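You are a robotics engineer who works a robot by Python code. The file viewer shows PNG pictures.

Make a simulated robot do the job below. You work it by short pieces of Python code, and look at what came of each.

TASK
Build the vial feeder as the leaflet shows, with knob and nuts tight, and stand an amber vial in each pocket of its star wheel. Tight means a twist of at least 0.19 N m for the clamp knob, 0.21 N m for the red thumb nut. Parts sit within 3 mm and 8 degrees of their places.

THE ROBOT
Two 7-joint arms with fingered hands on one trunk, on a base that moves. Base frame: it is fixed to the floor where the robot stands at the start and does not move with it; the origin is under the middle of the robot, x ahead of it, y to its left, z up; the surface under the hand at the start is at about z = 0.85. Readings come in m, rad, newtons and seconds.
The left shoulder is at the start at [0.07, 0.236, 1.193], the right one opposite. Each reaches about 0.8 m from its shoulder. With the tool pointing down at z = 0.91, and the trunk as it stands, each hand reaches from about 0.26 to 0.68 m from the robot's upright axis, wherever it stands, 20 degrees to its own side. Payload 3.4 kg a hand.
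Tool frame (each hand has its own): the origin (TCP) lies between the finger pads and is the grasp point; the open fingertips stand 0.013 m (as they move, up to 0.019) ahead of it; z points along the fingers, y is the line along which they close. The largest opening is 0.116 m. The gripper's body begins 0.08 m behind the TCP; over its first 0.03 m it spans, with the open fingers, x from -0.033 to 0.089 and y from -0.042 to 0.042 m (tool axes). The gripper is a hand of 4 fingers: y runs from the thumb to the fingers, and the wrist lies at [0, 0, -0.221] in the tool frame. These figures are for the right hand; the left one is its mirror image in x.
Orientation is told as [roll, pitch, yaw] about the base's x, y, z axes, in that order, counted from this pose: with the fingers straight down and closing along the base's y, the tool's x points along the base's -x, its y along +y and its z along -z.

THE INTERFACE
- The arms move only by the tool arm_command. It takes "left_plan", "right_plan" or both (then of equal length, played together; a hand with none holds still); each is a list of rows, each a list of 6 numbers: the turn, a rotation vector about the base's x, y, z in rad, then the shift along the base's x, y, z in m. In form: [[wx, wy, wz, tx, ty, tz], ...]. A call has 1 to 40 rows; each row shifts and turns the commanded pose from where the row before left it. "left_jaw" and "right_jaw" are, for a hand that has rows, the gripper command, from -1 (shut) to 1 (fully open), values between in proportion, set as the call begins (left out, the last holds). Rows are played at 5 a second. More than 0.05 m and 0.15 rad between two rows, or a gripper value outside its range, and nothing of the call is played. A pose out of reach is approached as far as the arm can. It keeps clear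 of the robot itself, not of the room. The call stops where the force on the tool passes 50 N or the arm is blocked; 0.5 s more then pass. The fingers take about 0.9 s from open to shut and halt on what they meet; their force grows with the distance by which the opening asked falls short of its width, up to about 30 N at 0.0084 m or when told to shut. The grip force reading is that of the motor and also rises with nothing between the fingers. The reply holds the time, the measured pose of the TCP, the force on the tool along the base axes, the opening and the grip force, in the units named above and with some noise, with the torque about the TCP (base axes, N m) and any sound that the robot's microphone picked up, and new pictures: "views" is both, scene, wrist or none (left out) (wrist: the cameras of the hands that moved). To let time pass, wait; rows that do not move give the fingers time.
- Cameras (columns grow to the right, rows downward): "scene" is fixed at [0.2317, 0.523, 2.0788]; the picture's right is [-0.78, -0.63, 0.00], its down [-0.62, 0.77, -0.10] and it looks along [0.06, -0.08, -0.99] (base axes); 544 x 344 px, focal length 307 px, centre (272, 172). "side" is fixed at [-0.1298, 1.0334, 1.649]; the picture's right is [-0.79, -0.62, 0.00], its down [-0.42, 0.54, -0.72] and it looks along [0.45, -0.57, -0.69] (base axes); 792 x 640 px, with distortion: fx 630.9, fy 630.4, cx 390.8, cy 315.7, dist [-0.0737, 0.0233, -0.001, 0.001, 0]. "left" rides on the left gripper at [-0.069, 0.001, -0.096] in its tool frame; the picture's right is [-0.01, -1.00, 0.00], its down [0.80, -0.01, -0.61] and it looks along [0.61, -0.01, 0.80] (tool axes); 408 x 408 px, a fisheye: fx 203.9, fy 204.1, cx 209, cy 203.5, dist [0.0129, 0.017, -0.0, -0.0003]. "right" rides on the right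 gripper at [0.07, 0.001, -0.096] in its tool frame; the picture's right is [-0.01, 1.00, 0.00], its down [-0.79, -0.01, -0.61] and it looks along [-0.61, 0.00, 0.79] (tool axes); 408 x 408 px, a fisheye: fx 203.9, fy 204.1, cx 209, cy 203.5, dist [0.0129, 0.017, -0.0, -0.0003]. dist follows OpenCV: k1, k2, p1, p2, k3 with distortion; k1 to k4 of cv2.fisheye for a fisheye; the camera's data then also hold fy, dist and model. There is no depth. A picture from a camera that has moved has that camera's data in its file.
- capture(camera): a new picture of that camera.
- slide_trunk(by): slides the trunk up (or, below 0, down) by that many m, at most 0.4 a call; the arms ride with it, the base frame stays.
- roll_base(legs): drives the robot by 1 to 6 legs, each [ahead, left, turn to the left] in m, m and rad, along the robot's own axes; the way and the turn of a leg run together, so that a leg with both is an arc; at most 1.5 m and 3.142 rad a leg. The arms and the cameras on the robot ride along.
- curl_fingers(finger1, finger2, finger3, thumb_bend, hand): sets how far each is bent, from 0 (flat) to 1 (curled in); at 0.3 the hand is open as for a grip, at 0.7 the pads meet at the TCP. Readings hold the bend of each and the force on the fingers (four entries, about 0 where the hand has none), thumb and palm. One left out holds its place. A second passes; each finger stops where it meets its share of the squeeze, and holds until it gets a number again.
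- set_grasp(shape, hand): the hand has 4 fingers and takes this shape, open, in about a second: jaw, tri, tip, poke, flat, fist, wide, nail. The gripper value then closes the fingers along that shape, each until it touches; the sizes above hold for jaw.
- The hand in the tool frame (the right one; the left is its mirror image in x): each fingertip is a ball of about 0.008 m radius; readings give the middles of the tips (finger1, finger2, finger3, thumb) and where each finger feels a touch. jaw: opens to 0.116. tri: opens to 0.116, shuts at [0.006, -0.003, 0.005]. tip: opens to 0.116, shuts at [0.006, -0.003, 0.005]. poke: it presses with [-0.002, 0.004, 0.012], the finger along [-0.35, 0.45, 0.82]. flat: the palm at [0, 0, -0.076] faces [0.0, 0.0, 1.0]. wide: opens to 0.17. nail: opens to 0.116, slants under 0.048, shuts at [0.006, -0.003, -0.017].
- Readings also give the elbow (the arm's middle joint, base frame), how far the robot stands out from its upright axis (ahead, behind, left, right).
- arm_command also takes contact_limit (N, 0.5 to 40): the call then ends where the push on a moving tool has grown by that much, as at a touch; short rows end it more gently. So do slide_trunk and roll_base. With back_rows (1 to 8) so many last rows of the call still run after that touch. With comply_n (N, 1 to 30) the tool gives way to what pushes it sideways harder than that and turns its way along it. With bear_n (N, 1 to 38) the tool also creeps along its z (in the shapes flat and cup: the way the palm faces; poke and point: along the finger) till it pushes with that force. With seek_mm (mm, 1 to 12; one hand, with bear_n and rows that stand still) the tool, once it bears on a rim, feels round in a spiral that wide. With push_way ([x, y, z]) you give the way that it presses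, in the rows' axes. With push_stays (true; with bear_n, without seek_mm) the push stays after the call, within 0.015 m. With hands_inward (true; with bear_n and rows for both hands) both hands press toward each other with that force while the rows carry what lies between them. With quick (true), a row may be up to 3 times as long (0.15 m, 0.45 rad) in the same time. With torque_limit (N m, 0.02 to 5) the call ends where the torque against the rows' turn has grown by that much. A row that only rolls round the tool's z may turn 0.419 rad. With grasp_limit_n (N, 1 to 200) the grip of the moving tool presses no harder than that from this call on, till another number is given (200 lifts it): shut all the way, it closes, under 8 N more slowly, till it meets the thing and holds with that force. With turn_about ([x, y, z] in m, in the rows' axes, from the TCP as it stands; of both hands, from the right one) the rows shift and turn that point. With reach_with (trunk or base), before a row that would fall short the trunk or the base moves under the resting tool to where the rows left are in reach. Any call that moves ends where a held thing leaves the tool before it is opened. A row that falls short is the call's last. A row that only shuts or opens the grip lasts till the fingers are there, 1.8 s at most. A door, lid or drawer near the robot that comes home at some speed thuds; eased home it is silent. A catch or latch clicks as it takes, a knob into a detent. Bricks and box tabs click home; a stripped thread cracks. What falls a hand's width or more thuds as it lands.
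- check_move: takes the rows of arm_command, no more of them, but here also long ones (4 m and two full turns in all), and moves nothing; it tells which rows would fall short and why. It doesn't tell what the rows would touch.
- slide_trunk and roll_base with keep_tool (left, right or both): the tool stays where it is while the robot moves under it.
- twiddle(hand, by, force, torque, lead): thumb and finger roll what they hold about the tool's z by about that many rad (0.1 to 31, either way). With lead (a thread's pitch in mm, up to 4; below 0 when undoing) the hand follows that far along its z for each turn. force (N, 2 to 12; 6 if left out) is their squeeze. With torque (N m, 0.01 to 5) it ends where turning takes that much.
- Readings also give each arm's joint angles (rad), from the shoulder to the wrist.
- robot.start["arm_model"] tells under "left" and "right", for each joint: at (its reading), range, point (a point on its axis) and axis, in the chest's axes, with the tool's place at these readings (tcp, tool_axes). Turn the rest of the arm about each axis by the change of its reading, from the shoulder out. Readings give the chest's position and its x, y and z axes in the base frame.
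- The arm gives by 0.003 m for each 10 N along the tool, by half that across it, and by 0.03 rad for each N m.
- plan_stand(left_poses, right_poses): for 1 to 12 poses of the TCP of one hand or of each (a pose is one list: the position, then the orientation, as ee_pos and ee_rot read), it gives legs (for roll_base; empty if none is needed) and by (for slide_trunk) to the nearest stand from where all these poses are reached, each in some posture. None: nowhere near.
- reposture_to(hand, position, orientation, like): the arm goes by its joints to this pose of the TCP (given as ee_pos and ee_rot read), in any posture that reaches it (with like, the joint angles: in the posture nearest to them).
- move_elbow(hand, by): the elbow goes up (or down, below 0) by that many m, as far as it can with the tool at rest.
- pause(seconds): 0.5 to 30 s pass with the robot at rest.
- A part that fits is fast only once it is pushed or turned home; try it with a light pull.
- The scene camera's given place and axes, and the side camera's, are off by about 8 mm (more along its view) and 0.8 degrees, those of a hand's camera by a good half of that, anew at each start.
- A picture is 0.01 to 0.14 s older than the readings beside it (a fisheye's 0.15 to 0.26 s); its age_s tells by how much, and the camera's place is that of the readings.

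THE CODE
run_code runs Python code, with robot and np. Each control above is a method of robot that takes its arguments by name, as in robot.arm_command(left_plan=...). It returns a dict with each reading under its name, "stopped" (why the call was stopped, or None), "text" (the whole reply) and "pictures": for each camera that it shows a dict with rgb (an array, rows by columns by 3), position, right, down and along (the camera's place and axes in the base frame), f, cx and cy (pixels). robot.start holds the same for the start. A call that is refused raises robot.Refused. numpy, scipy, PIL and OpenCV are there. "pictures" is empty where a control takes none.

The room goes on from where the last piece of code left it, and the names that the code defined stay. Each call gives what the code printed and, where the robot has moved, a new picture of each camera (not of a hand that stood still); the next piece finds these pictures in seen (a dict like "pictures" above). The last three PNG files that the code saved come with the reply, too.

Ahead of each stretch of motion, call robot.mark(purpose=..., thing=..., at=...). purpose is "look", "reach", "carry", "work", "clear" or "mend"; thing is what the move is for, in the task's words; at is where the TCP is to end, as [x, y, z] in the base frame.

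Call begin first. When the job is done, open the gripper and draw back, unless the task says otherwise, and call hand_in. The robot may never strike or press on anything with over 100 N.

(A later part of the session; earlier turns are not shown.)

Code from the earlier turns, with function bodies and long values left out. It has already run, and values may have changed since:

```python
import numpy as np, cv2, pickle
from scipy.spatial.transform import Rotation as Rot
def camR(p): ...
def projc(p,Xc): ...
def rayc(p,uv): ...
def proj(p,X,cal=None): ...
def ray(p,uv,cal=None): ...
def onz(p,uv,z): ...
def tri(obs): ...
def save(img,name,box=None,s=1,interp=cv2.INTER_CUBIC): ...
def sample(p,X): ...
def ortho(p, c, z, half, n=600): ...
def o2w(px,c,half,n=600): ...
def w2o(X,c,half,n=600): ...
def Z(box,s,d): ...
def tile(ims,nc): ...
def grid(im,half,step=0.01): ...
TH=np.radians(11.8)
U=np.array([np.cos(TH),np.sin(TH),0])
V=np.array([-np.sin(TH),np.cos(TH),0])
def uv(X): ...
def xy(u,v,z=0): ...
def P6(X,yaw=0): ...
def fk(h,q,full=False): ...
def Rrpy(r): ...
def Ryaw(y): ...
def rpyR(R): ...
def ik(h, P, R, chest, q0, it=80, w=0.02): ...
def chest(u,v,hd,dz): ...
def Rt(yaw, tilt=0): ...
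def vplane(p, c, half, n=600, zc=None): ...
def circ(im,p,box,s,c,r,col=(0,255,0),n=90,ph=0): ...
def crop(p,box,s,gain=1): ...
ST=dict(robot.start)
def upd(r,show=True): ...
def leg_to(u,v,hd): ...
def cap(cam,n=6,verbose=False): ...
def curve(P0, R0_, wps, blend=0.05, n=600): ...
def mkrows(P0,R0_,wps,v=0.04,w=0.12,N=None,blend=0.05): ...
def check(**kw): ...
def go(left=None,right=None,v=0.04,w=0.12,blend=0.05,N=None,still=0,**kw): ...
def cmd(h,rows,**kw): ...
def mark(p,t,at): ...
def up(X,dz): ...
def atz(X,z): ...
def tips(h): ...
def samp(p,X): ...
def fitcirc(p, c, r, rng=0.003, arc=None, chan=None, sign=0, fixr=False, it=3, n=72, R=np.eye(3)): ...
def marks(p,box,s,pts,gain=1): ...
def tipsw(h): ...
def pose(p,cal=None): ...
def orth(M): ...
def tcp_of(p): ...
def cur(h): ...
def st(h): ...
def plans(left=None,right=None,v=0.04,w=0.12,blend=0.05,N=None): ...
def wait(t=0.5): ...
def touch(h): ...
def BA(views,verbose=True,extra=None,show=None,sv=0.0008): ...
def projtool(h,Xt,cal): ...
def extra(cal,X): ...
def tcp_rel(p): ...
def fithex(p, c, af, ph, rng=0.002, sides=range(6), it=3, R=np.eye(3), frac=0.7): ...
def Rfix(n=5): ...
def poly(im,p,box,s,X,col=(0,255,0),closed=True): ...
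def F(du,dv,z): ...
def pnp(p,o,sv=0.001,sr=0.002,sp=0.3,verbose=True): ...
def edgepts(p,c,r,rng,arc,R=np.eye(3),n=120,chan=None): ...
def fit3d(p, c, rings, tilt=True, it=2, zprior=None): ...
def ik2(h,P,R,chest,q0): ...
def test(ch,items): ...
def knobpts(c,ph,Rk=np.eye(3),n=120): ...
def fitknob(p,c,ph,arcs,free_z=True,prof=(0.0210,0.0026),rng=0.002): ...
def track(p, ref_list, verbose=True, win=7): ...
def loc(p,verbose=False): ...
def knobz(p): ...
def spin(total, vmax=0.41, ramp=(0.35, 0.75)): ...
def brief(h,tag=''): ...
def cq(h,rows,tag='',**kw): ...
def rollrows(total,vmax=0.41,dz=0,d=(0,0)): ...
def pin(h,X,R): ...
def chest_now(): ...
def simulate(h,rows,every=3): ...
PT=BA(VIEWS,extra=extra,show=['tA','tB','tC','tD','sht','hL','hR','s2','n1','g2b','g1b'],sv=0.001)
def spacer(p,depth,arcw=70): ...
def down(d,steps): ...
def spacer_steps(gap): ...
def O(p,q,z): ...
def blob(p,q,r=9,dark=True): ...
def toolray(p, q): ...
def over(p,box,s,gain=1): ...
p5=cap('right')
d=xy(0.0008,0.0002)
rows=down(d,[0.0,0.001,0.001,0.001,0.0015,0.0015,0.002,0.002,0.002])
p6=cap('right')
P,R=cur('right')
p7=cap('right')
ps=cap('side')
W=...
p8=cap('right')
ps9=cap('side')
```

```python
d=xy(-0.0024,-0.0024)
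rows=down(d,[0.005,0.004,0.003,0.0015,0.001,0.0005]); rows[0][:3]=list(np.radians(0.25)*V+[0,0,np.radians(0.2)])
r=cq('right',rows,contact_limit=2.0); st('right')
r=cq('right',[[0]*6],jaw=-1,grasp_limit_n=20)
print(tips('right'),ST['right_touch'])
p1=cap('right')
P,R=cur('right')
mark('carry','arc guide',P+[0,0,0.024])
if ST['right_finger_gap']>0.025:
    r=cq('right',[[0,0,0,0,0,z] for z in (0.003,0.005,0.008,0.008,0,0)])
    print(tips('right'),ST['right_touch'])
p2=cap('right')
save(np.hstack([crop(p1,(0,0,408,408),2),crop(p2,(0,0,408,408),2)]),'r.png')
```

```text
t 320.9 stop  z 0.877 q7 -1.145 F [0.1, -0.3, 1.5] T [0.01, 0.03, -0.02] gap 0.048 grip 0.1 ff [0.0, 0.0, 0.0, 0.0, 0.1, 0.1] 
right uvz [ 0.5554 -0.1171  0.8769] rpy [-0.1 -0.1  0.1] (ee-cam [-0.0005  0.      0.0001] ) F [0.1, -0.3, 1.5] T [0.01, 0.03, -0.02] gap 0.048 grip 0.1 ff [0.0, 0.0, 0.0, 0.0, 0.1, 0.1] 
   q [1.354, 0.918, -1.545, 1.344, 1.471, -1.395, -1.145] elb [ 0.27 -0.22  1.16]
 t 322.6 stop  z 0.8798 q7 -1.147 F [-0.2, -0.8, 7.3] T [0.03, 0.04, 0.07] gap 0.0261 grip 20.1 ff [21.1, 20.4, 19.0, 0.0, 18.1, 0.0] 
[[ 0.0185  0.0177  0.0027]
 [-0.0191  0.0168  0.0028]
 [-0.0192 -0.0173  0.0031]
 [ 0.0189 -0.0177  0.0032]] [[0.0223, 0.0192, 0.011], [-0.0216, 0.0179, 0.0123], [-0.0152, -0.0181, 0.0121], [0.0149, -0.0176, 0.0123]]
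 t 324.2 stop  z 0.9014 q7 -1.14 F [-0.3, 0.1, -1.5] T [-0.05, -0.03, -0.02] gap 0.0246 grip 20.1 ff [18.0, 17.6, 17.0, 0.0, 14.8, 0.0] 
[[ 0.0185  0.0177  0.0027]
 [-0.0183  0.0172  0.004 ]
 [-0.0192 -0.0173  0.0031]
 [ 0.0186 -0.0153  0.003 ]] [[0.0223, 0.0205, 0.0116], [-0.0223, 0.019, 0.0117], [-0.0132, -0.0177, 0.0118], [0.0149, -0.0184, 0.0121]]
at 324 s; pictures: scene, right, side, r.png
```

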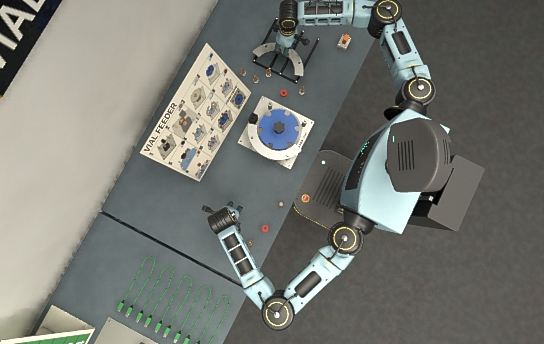

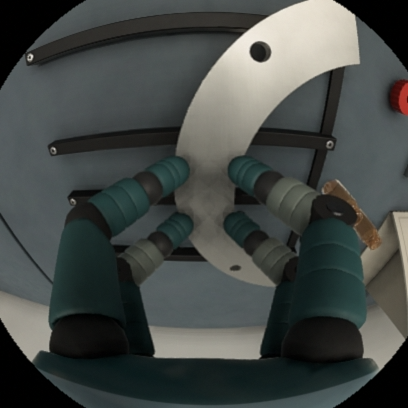

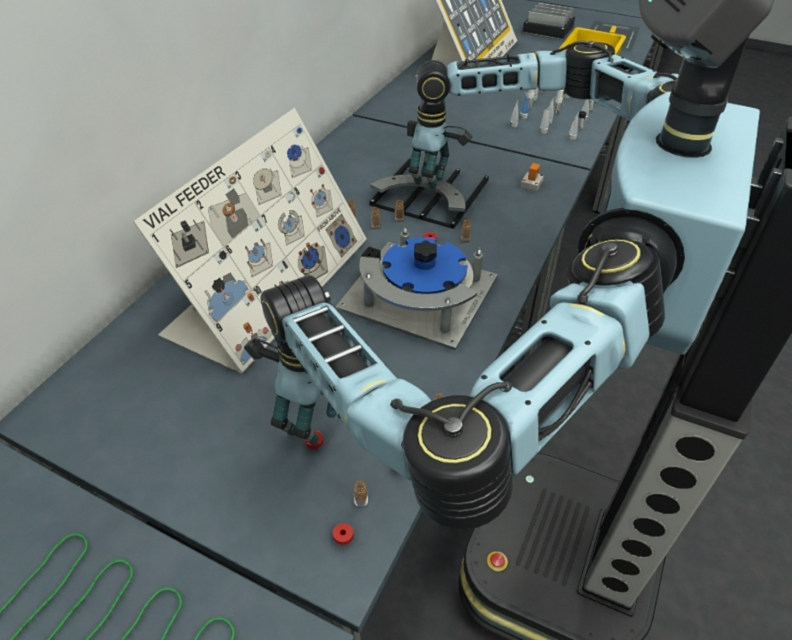

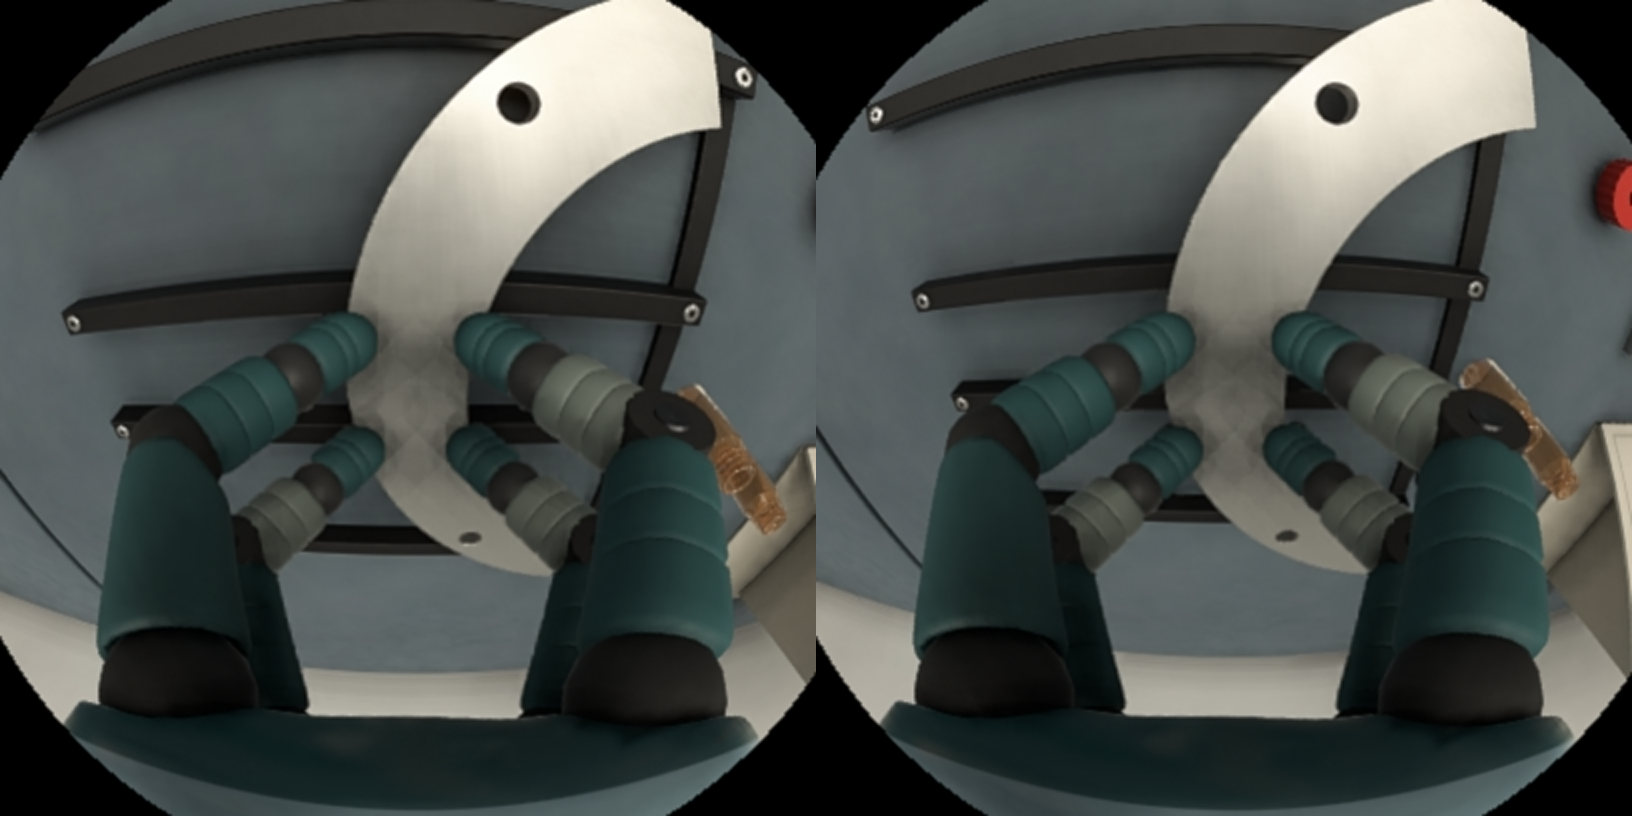

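```python
save(np.hstack([crop(p2,(240,32,280,72),14),crop(p2,(215,248,255,288),14)]),'r.png')
qa=blob(p2,(260,51),15)[0]; qb=blob(p2,(235,268),8)[0]; print(qa,qb)
P,R=tcp_of(p2)
def toolpt(p,q,zt):
    P,R=tcp_of(p); p=dict(p); p.pop('dcal',None)
    o,dv=ray(p,np.array(q,float)); o=R.T@(o-P); dv=R.T@np.ravel(dv); return o+dv*(zt-o[2])/dv[2]
for zt in (0.008,0.009,0.010):
    a=toolpt(p2,qa,zt); b=toolpt(p2,qb,zt); print(zt,a.round(4),b.round(4),np.linalg.norm(a-b))
```

```text
[259.9122  51.3897] [234.7279 267.934 ]
0.008 [0.0763 0.0234 0.008 ] [-0.0728  0.0213  0.008 ] 0.1491147136390846
0.009 [0.0764 0.0236 0.009 ] [-0.0742  0.0215  0.009 ] 0.15066547565099792
0.01 [0.0765 0.0239 0.01  ] [-0.0757  0.0217  0.01  ] 0.15221623766291129
at 324 s; pictures: r.png
```

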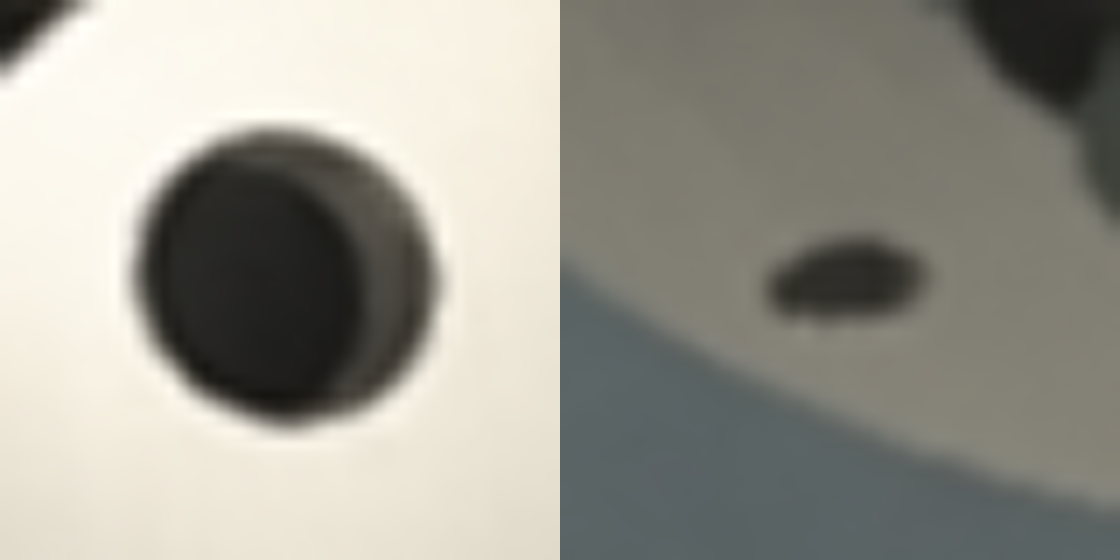

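```python
HN=np.array([0.0764,0.0235,0.0088]); HF=np.array([-0.0764,0.0217,0.0100])
Rg=Rot.from_rotvec(-np.radians(0.3)*V).as_matrix()@Rt(0.6)
W=[(xy(0.55,-0.105,0.945),Rt(0)),(xy(0.47,0.03,0.972),Rg),(xy(0.427,0.0984,0.966),Rg,0.02),(xy(0.427,0.0984,0.956),Rg)]
mark('carry','arc guide',xy(0.427,0.0984,0.937))
go(right=W,v=0.03,w=0.09,still=2)
p4=cap('right'); ps=cap('side')
M={k:PT[k] for k in ['tA','tB','tC','tD','pNL','pNR','hL','hR']}
save(marks(p4,(0,0,408,408),2.5,M),'r.png')
save(np.hstack([over(p4,(235,30,285,75),14),crop(p4,(235,30,285,75),14)]),'b.png')
save(over(ps,(345,200,495,325),7,1.3),'s.png')
```

```text
t 328.0 stopped: None
right uvz [0.4289 0.0973 0.9554] rpy [-0.4 -0.2  0.7] (ee-cam [-0.0003  0.0004  0.0004] ) F [0.0, 0.9, -1.8] T [-0.03, 0.03, -0.03] gap 0.0244 grip 19.7 ff [14.8, 15.0, 15.0, 0.1, 13.8, 0.0] 
   q [1.477, 0.754, -1.522, 2.016, 1.494, -1.588, -0.326] elb [ 0.3  -0.18  1.17]
at 328 s; pictures: scene, right, side, r.png, b.png, s.png
```

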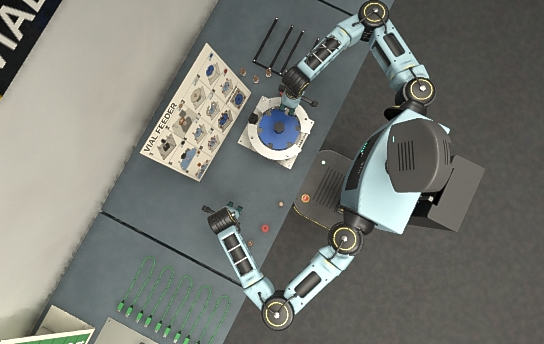

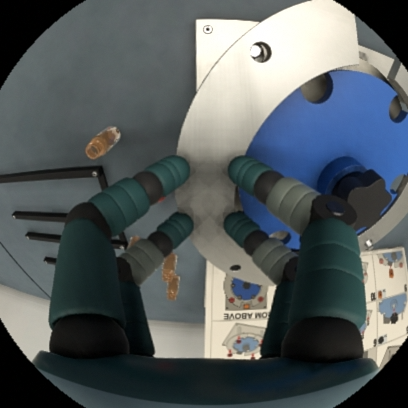

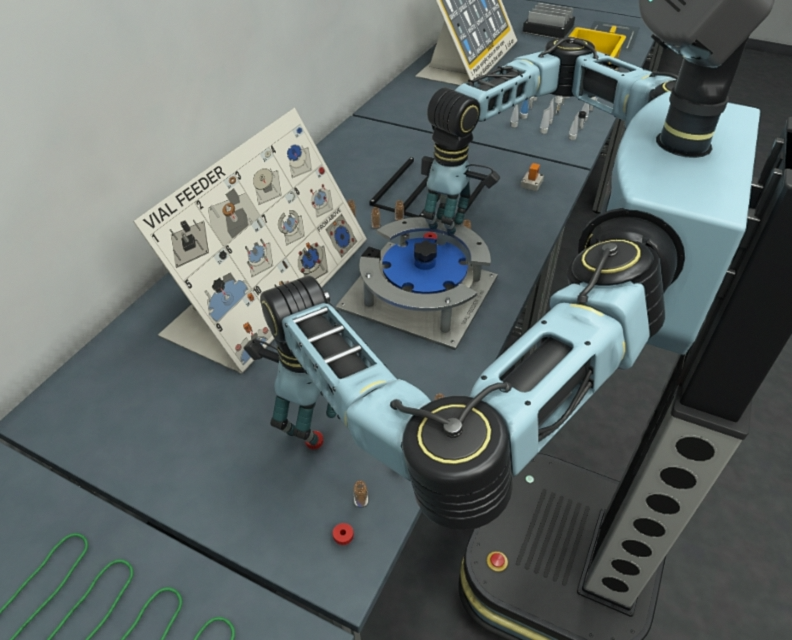

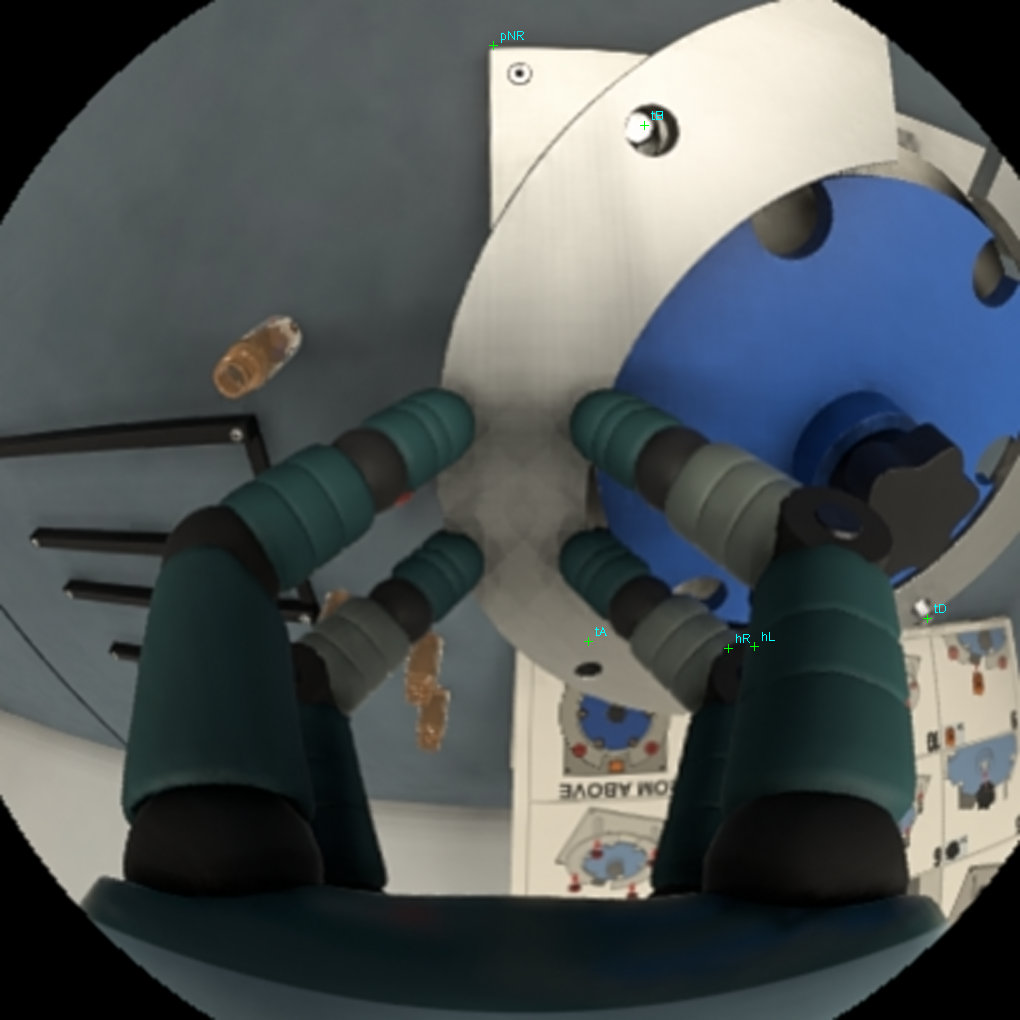

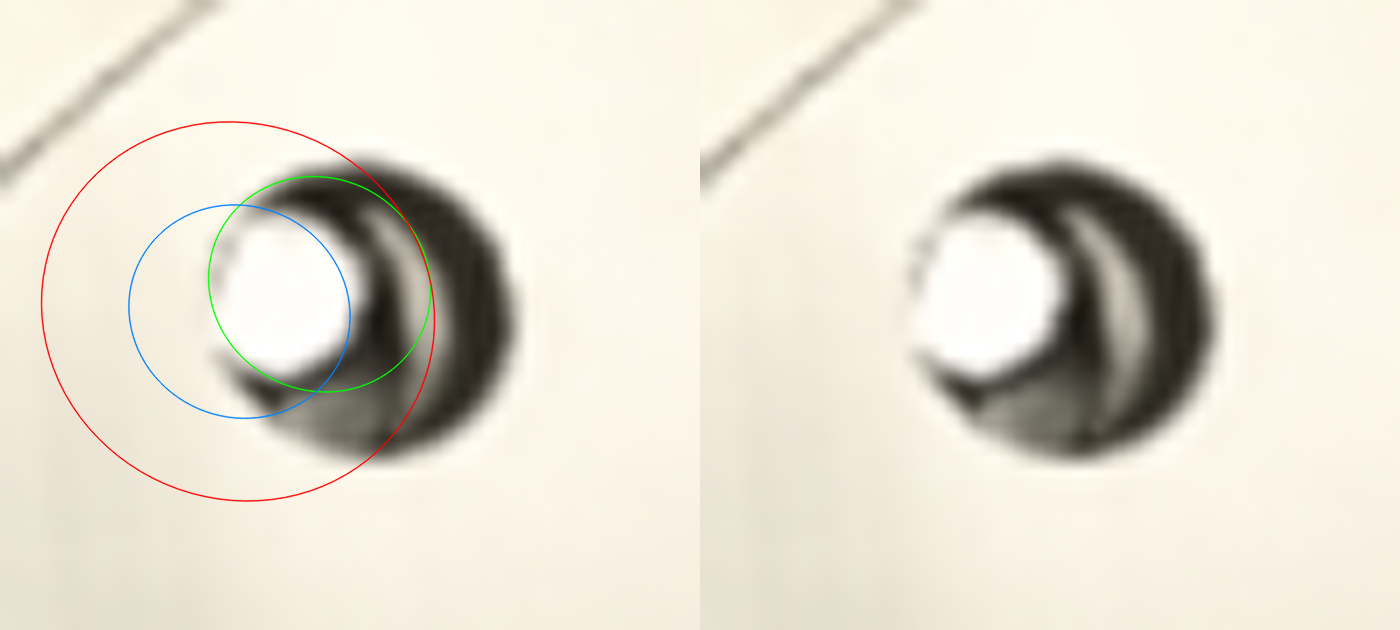

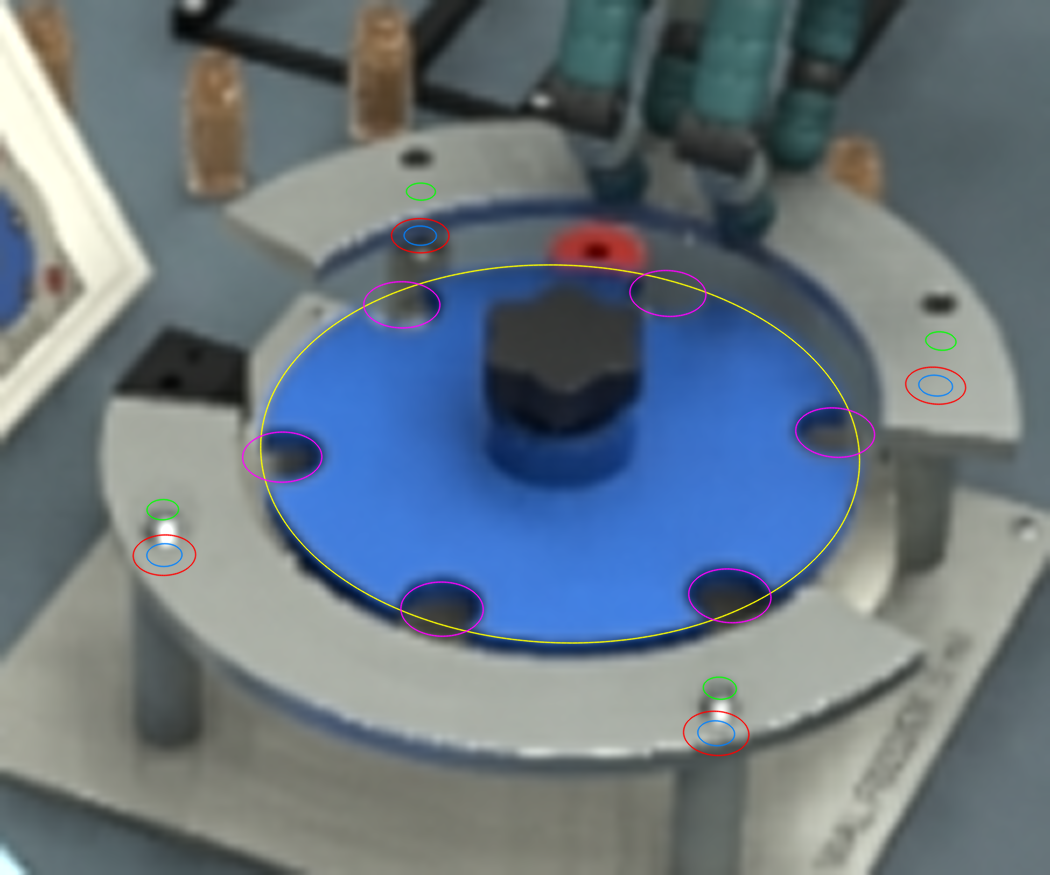

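```python
save(np.hstack([marks(p4,(185,5,225,45),12,M),marks(p4,(350,225,390,265),12,M),crop(p4,(215,248,255,288),12)]),'b.png')
pnp(p4,dict(tB=(254.5,50.4),pNR=(490/2.5-0.2,47/2.5-0.2)),sv=0.0015,sr=0.002,sp=0.4)
Pr,Rr=tcp_rel(p4); print(uv(Pr),np.degrees(rpyR(Rr)-[0,0,TH]))
qn=(235+365/14-0.5,30+312/14-0.5); print(qn,toolpt(p4,qn,0.009), blob(p4,(235,268),8)[0])
HN=toolpt(p4,qn,0.009)
print('near',uv(Pr+Rr@HN)-uv(PT['tB']),'far',uv(Pr+Rr@HF)-uv(PT['tA']))
for nm,q,k in (('near',(345+938/7-0.5,200+303/7-0.5),'tB'),('far',(345+416/7-0.5,200+158/7-0.5),'tA')):
    b=blob(ps,q,4)[0]
    for z in (0.945,0.946,0.947): print(nm,b.round(2),z,(O(ps,b,z)-uv(PT[k])).round(4))
```

```text
dcal [ 0.0015  0.0003 -0.0006 -0.      0.0001 -0.    ] res {'tB': (-0.1, 0.0), 'pNR': (0.1, -0.0)}
[0.4287 0.0988 0.956 ] [-0.346  -0.2506  0.7018]
(260.57142857142856, 51.785714285714285) [0.0763 0.0239 0.009 ] [235.0853 267.2503]
near [0.0016 0.0002 0.0125] far [0.0014 0.0002 0.0122]
near [478.63 242.95] 0.945 [ 0.0033 -0.002   0.011 ]
near [478.63 242.95] 0.946 [ 0.003  -0.0007  0.012 ]
near [478.63 242.95] 0.947 [0.0026 0.0006 0.013 ]
far [403.43 220.9 ] 0.945 [ 0.0057 -0.0039  0.011 ]
far [403.43 220.9 ] 0.946 [ 0.0051 -0.0027  0.012 ]
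far [403.43 220.9 ] 0.947 [ 0.0045 -0.0014  0.013 ]
at 328 s; pictures: b.png
```

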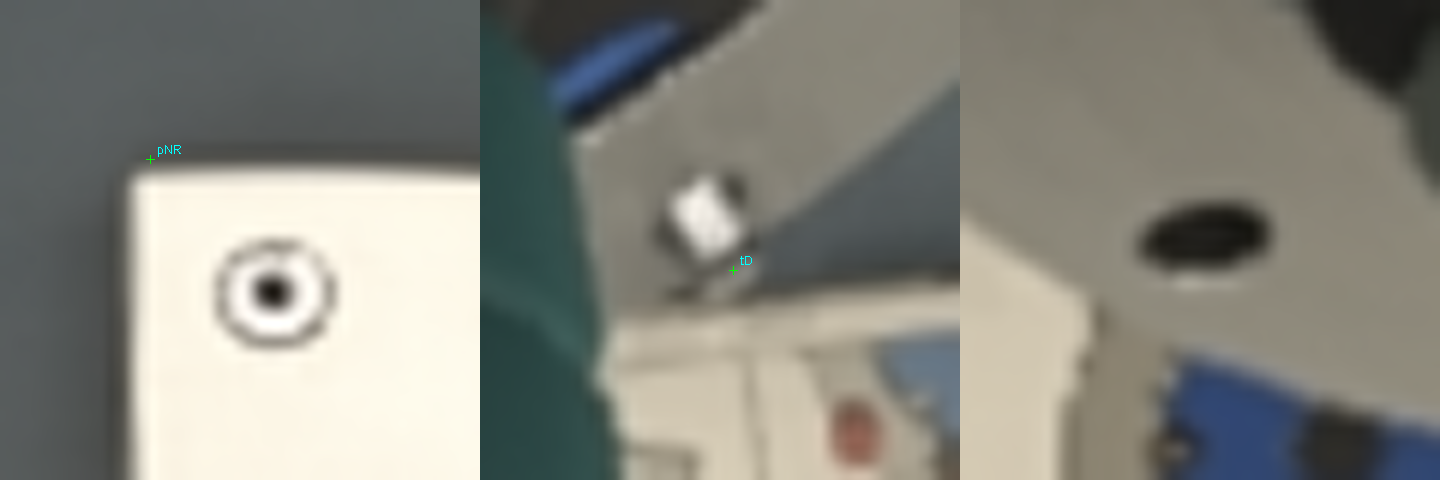

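```python
d=xy(-0.0018,-0.0001)
rows=down(d,[0.002,0.002,0.001,0.001,0.001,0.001,0.001,0.002,0.002,0.002,0.002,0.0015,0.001,0.001,0.001,0.001]); rows[0][:3]=list(np.radians(0.3)*U)
r=cq('right',rows,contact_limit=2.5)
st('right')
p6=cap('right'); ps=cap('side')
save(np.hstack([crop(p6,(235,30,285,75),12),crop(p6,(210,245,260,290),12)]),'r.png'); save(over(ps,(345,200,495,325),7,1.3),'s.png')
```

```text
t 329.2 stop stopped in row 4 (right hand): the force on the tool changed by as muc z 0.9526 q7 -0.321 F [1.7, 1.5, -2.2] T [-0.04, -0.01, -0.04] gap 0.0244 grip 19.8 ff [15.3, 14.7, 14.9, 0.0, 13.7, 0.1] 
   {'stopped in row 4 (right hand)': "the force on the tool changed by as much as was asked; the commanded pose now lies on the row's line, as far along as the tool got"}
right uvz [0.4261 0.0975 0.9513] rpy [ 0.2 -0.4  0.5] (ee-cam [0.0003 0.0002 0.0013] ) F [1.7, 1.5, -2.2] T [-0.04, -0.01, -0.04] gap 0.0244 grip 19.8 ff [15.3, 14.7, 14.9, 0.0, 13.7, 0.1] 
   q [1.466, 0.764, -1.524, 2.032, 1.484, -1.574, -0.321] elb [ 0.3  -0.19  1.17]
at 329 s; pictures: scene, right, side, r.png, s.png
```

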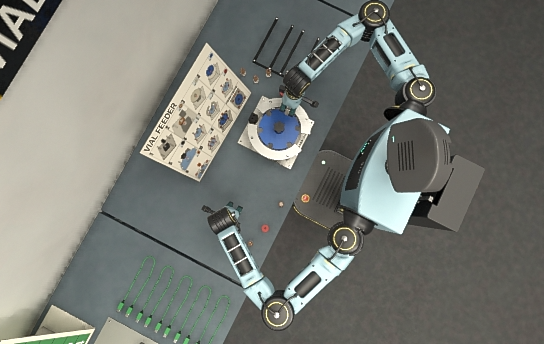

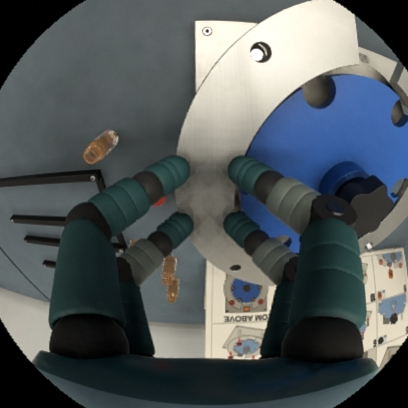

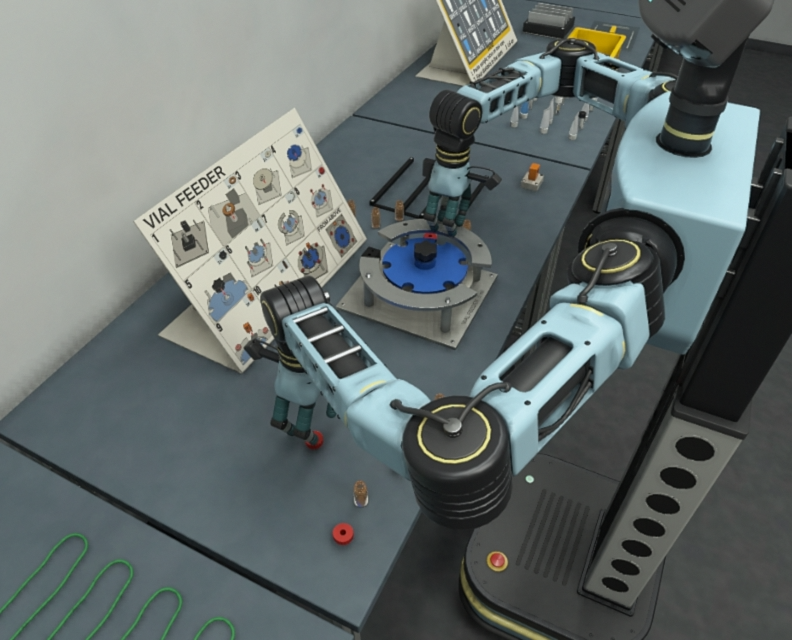

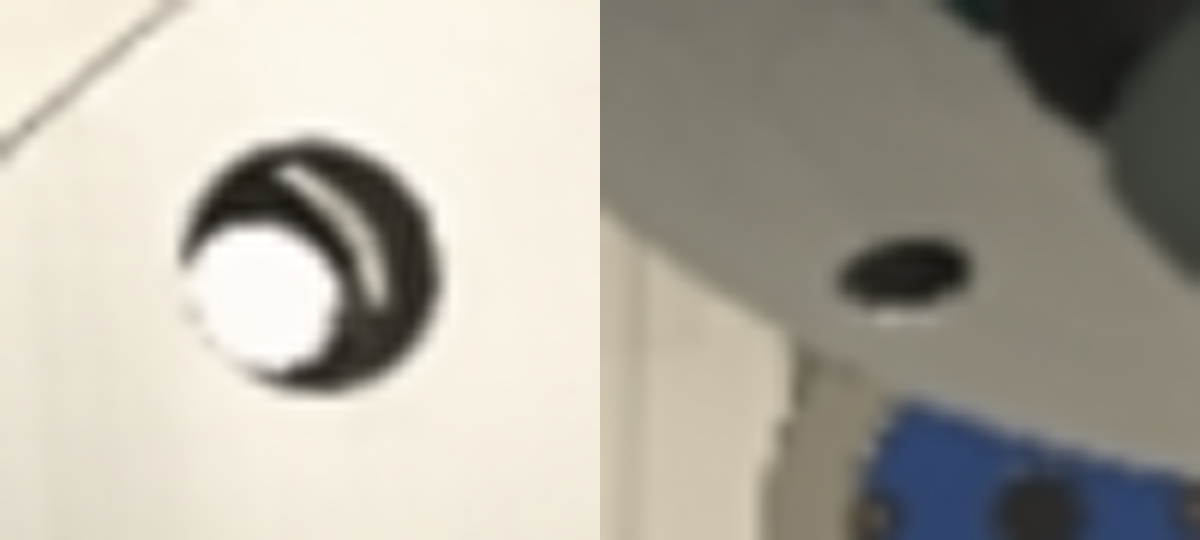

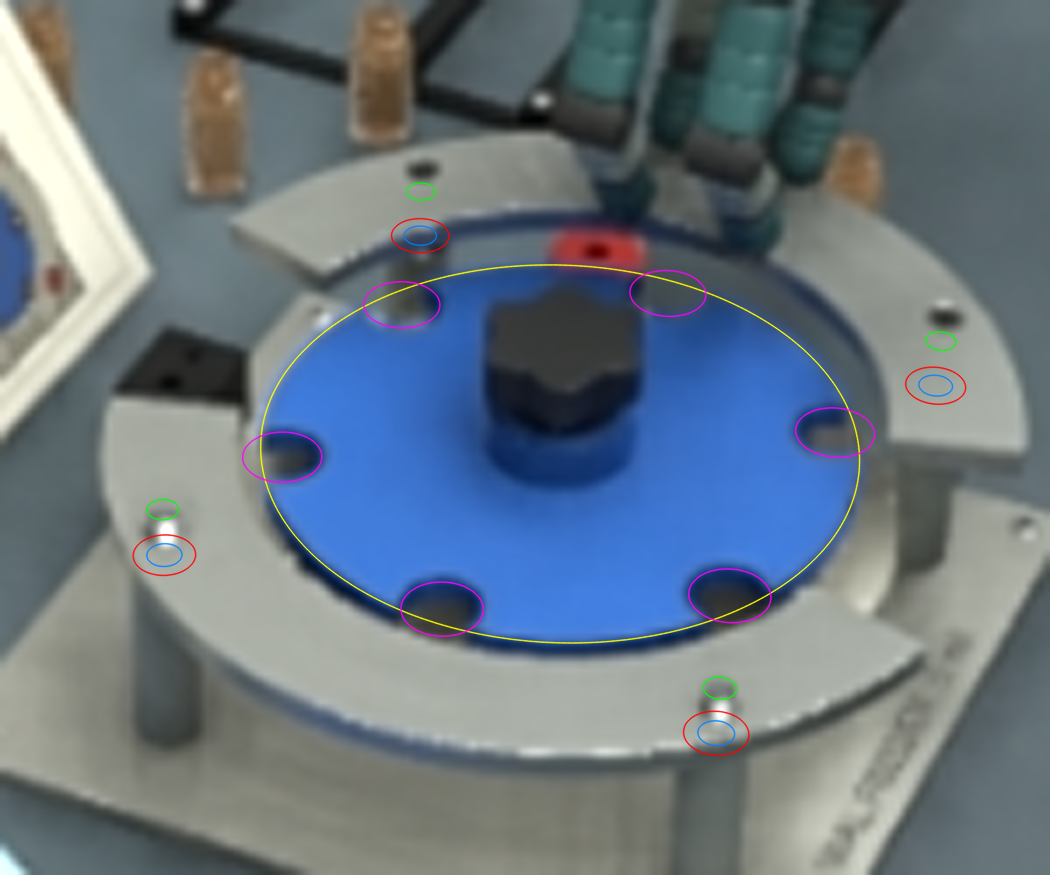

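```python
d=xy(0.0008,0.0002)
rows=down(d,[0.0,0.001,0.001,0.001,0.0015,0.002,0.002,0.002,0.002,0.0015,0.001,0.001,0.001,0.001])
r=cq('right',rows,contact_limit=3.5)
st('right')
p6=cap('right'); ps=cap('side')
save(np.hstack([crop(p6,(235,30,285,75),12),crop(p6,(210,245,260,290),12)]),'r.png'); save(over(ps,(345,200,495,325),7,1.3),'s.png')
```

```text
t 331.8 stop stopped in row 10 (right hand): the force on the tool changed by as mu z 0.9416 q7 -0.325 F [-0.7, 0.3, -2.4] T [-0.07, -0.03, -0.03] gap 0.0242 grip 20.0 ff [15.0, 14.6, 15.0, 0.0, 14.1, 0.0] 
   {'stopped in row 10 (right hand)': "the force on the tool changed by as much as was asked; the commanded pose now lies on the row's line, as far along as the tool got"}
right uvz [0.427  0.097  0.9419] rpy [ 0.1 -0.4  0.5] (ee-cam [-0.001   0.0005 -0.0003] ) F [-0.7, 0.3, -2.4] T [-0.07, -0.03, -0.03] gap 0.0242 grip 20.0 ff [15.0, 14.6, 15.0, 0.0, 14.1, 0.0] 
   q [1.447, 0.763, -1.534, 2.025, 1.463, -1.559, -0.325] elb [ 0.3  -0.18  1.17]
at 332 s; pictures: scene, right, side, r.png, s.png
```

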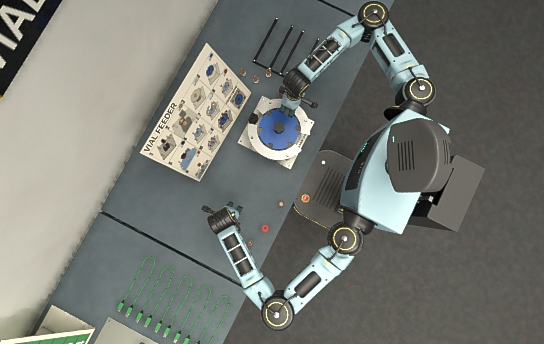

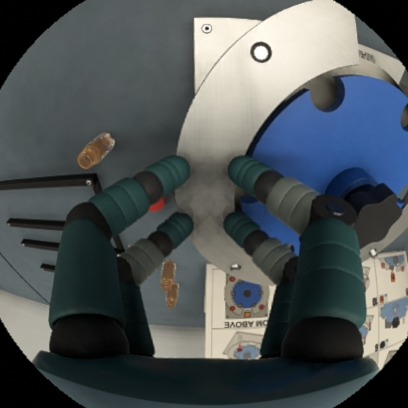

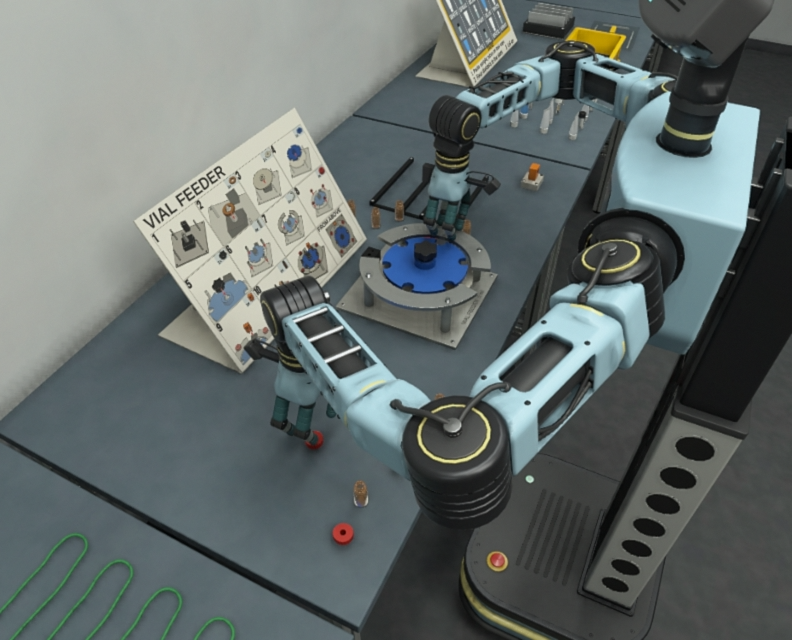

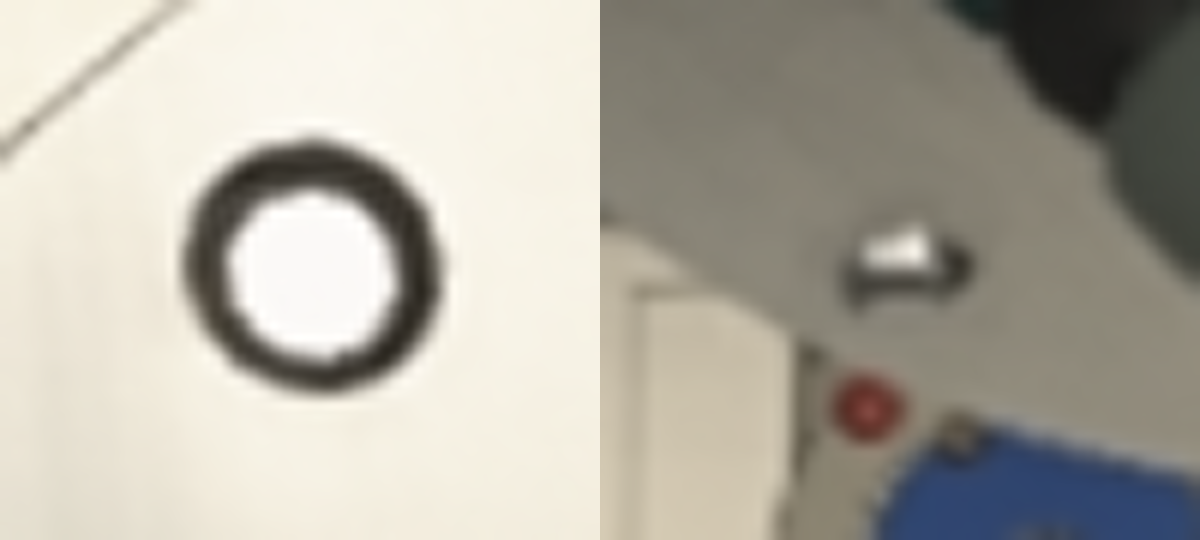

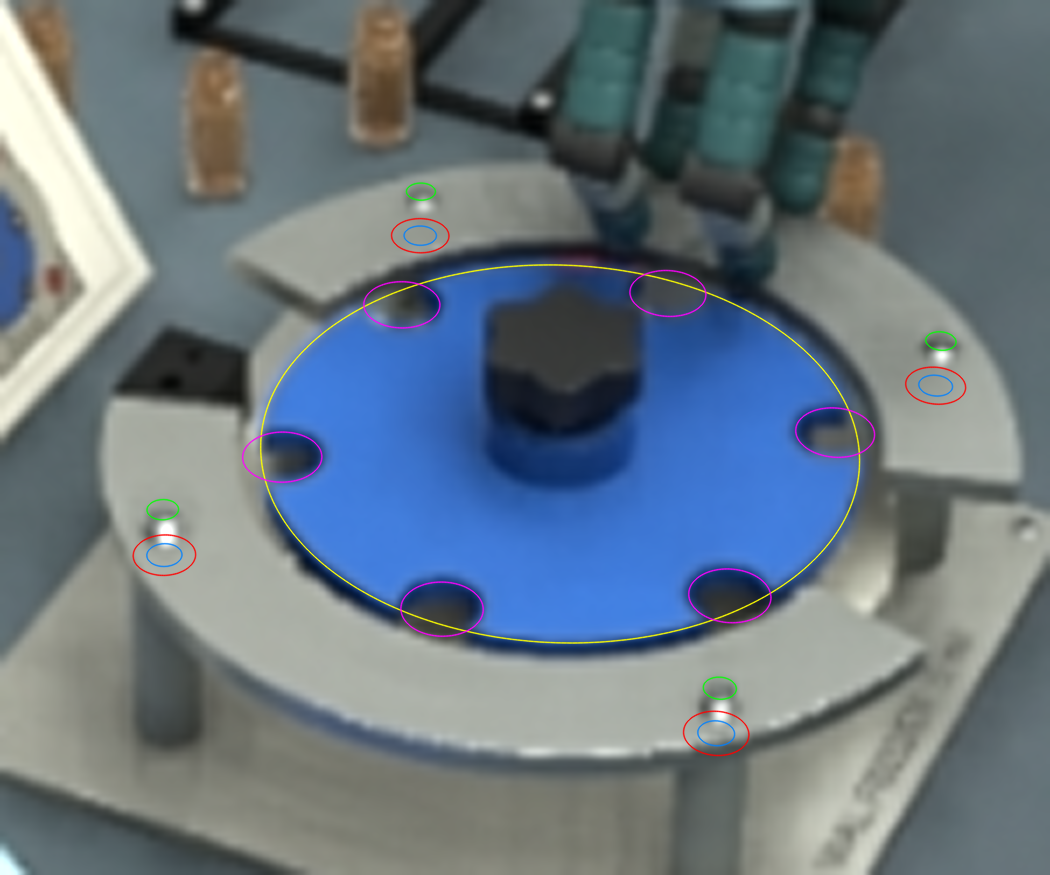

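```python
rows=down(xy(0.0002,-0.0002),[0.0015,0.0015,0.001,0.001,0.001,0.001]); rows[0][2]=-0.003
r=cq('right',rows,contact_limit=4.0)
st('right')
if ST['right_ee_pos'][2]<0.9385:
    P,R=cur('right')
    mark('clear','arc guide',P+[0,0,0.02])
    r=cq('right',[[0]*6,[0,0,0,0,0,0.001],[0,0,0,0,0,0.002],[0,0,0,0,0,0.005],[0,0,0,0,0,0.01]],jaw=-0.27)
p7b=cap('right'); ps=cap('side')
save(crop(p7b,(0,0,408,408),2.5),'r.png'); save(over(ps,(345,200,495,325),7,1.3),'s.png')
```

```text
t 333.6 stop stopped in row 6 (right hand): the force on the tool changed by as muc z 0.9376 q7 -0.325 F [1.3, 1.0, -0.8] T [-0.02, -0.04, -0.04] gap 0.0242 grip 19.4 ff [15.4, 15.0, 15.1, 0.0, 14.0, 0.0] 
   {'stopped in row 6 (right hand)': "the force on the tool changed by as much as was asked; the commanded pose now lies on the row's line, as far along as the tool got"}
right uvz [0.4264 0.0962 0.9381] rpy [ 0.2 -0.5  0.5] (ee-cam [-0.0004  0.0009 -0.0005] ) F [1.3, 1.0, -0.8] T [-0.02, -0.04, -0.04] gap 0.0242 grip 19.4 ff [15.4, 15.0, 15.1, 0.0, 14.0, 0.0] 
   q [1.438, 0.766, -1.539, 2.026, 1.449, -1.548, -0.325] elb [ 0.3  -0.18  1.17]
 t 335.7 stop  z 0.9568 q7 -0.323 F [-0.2, -0.2, 0.0] T [-0.01, 0.02, 0.02] gap 0.0432 grip 0.1 ff [0.0, 0.1, 0.0, 0.1, 0.0, 0.0]
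at 336 s; pictures: scene, right, side, r.png, s.png
```

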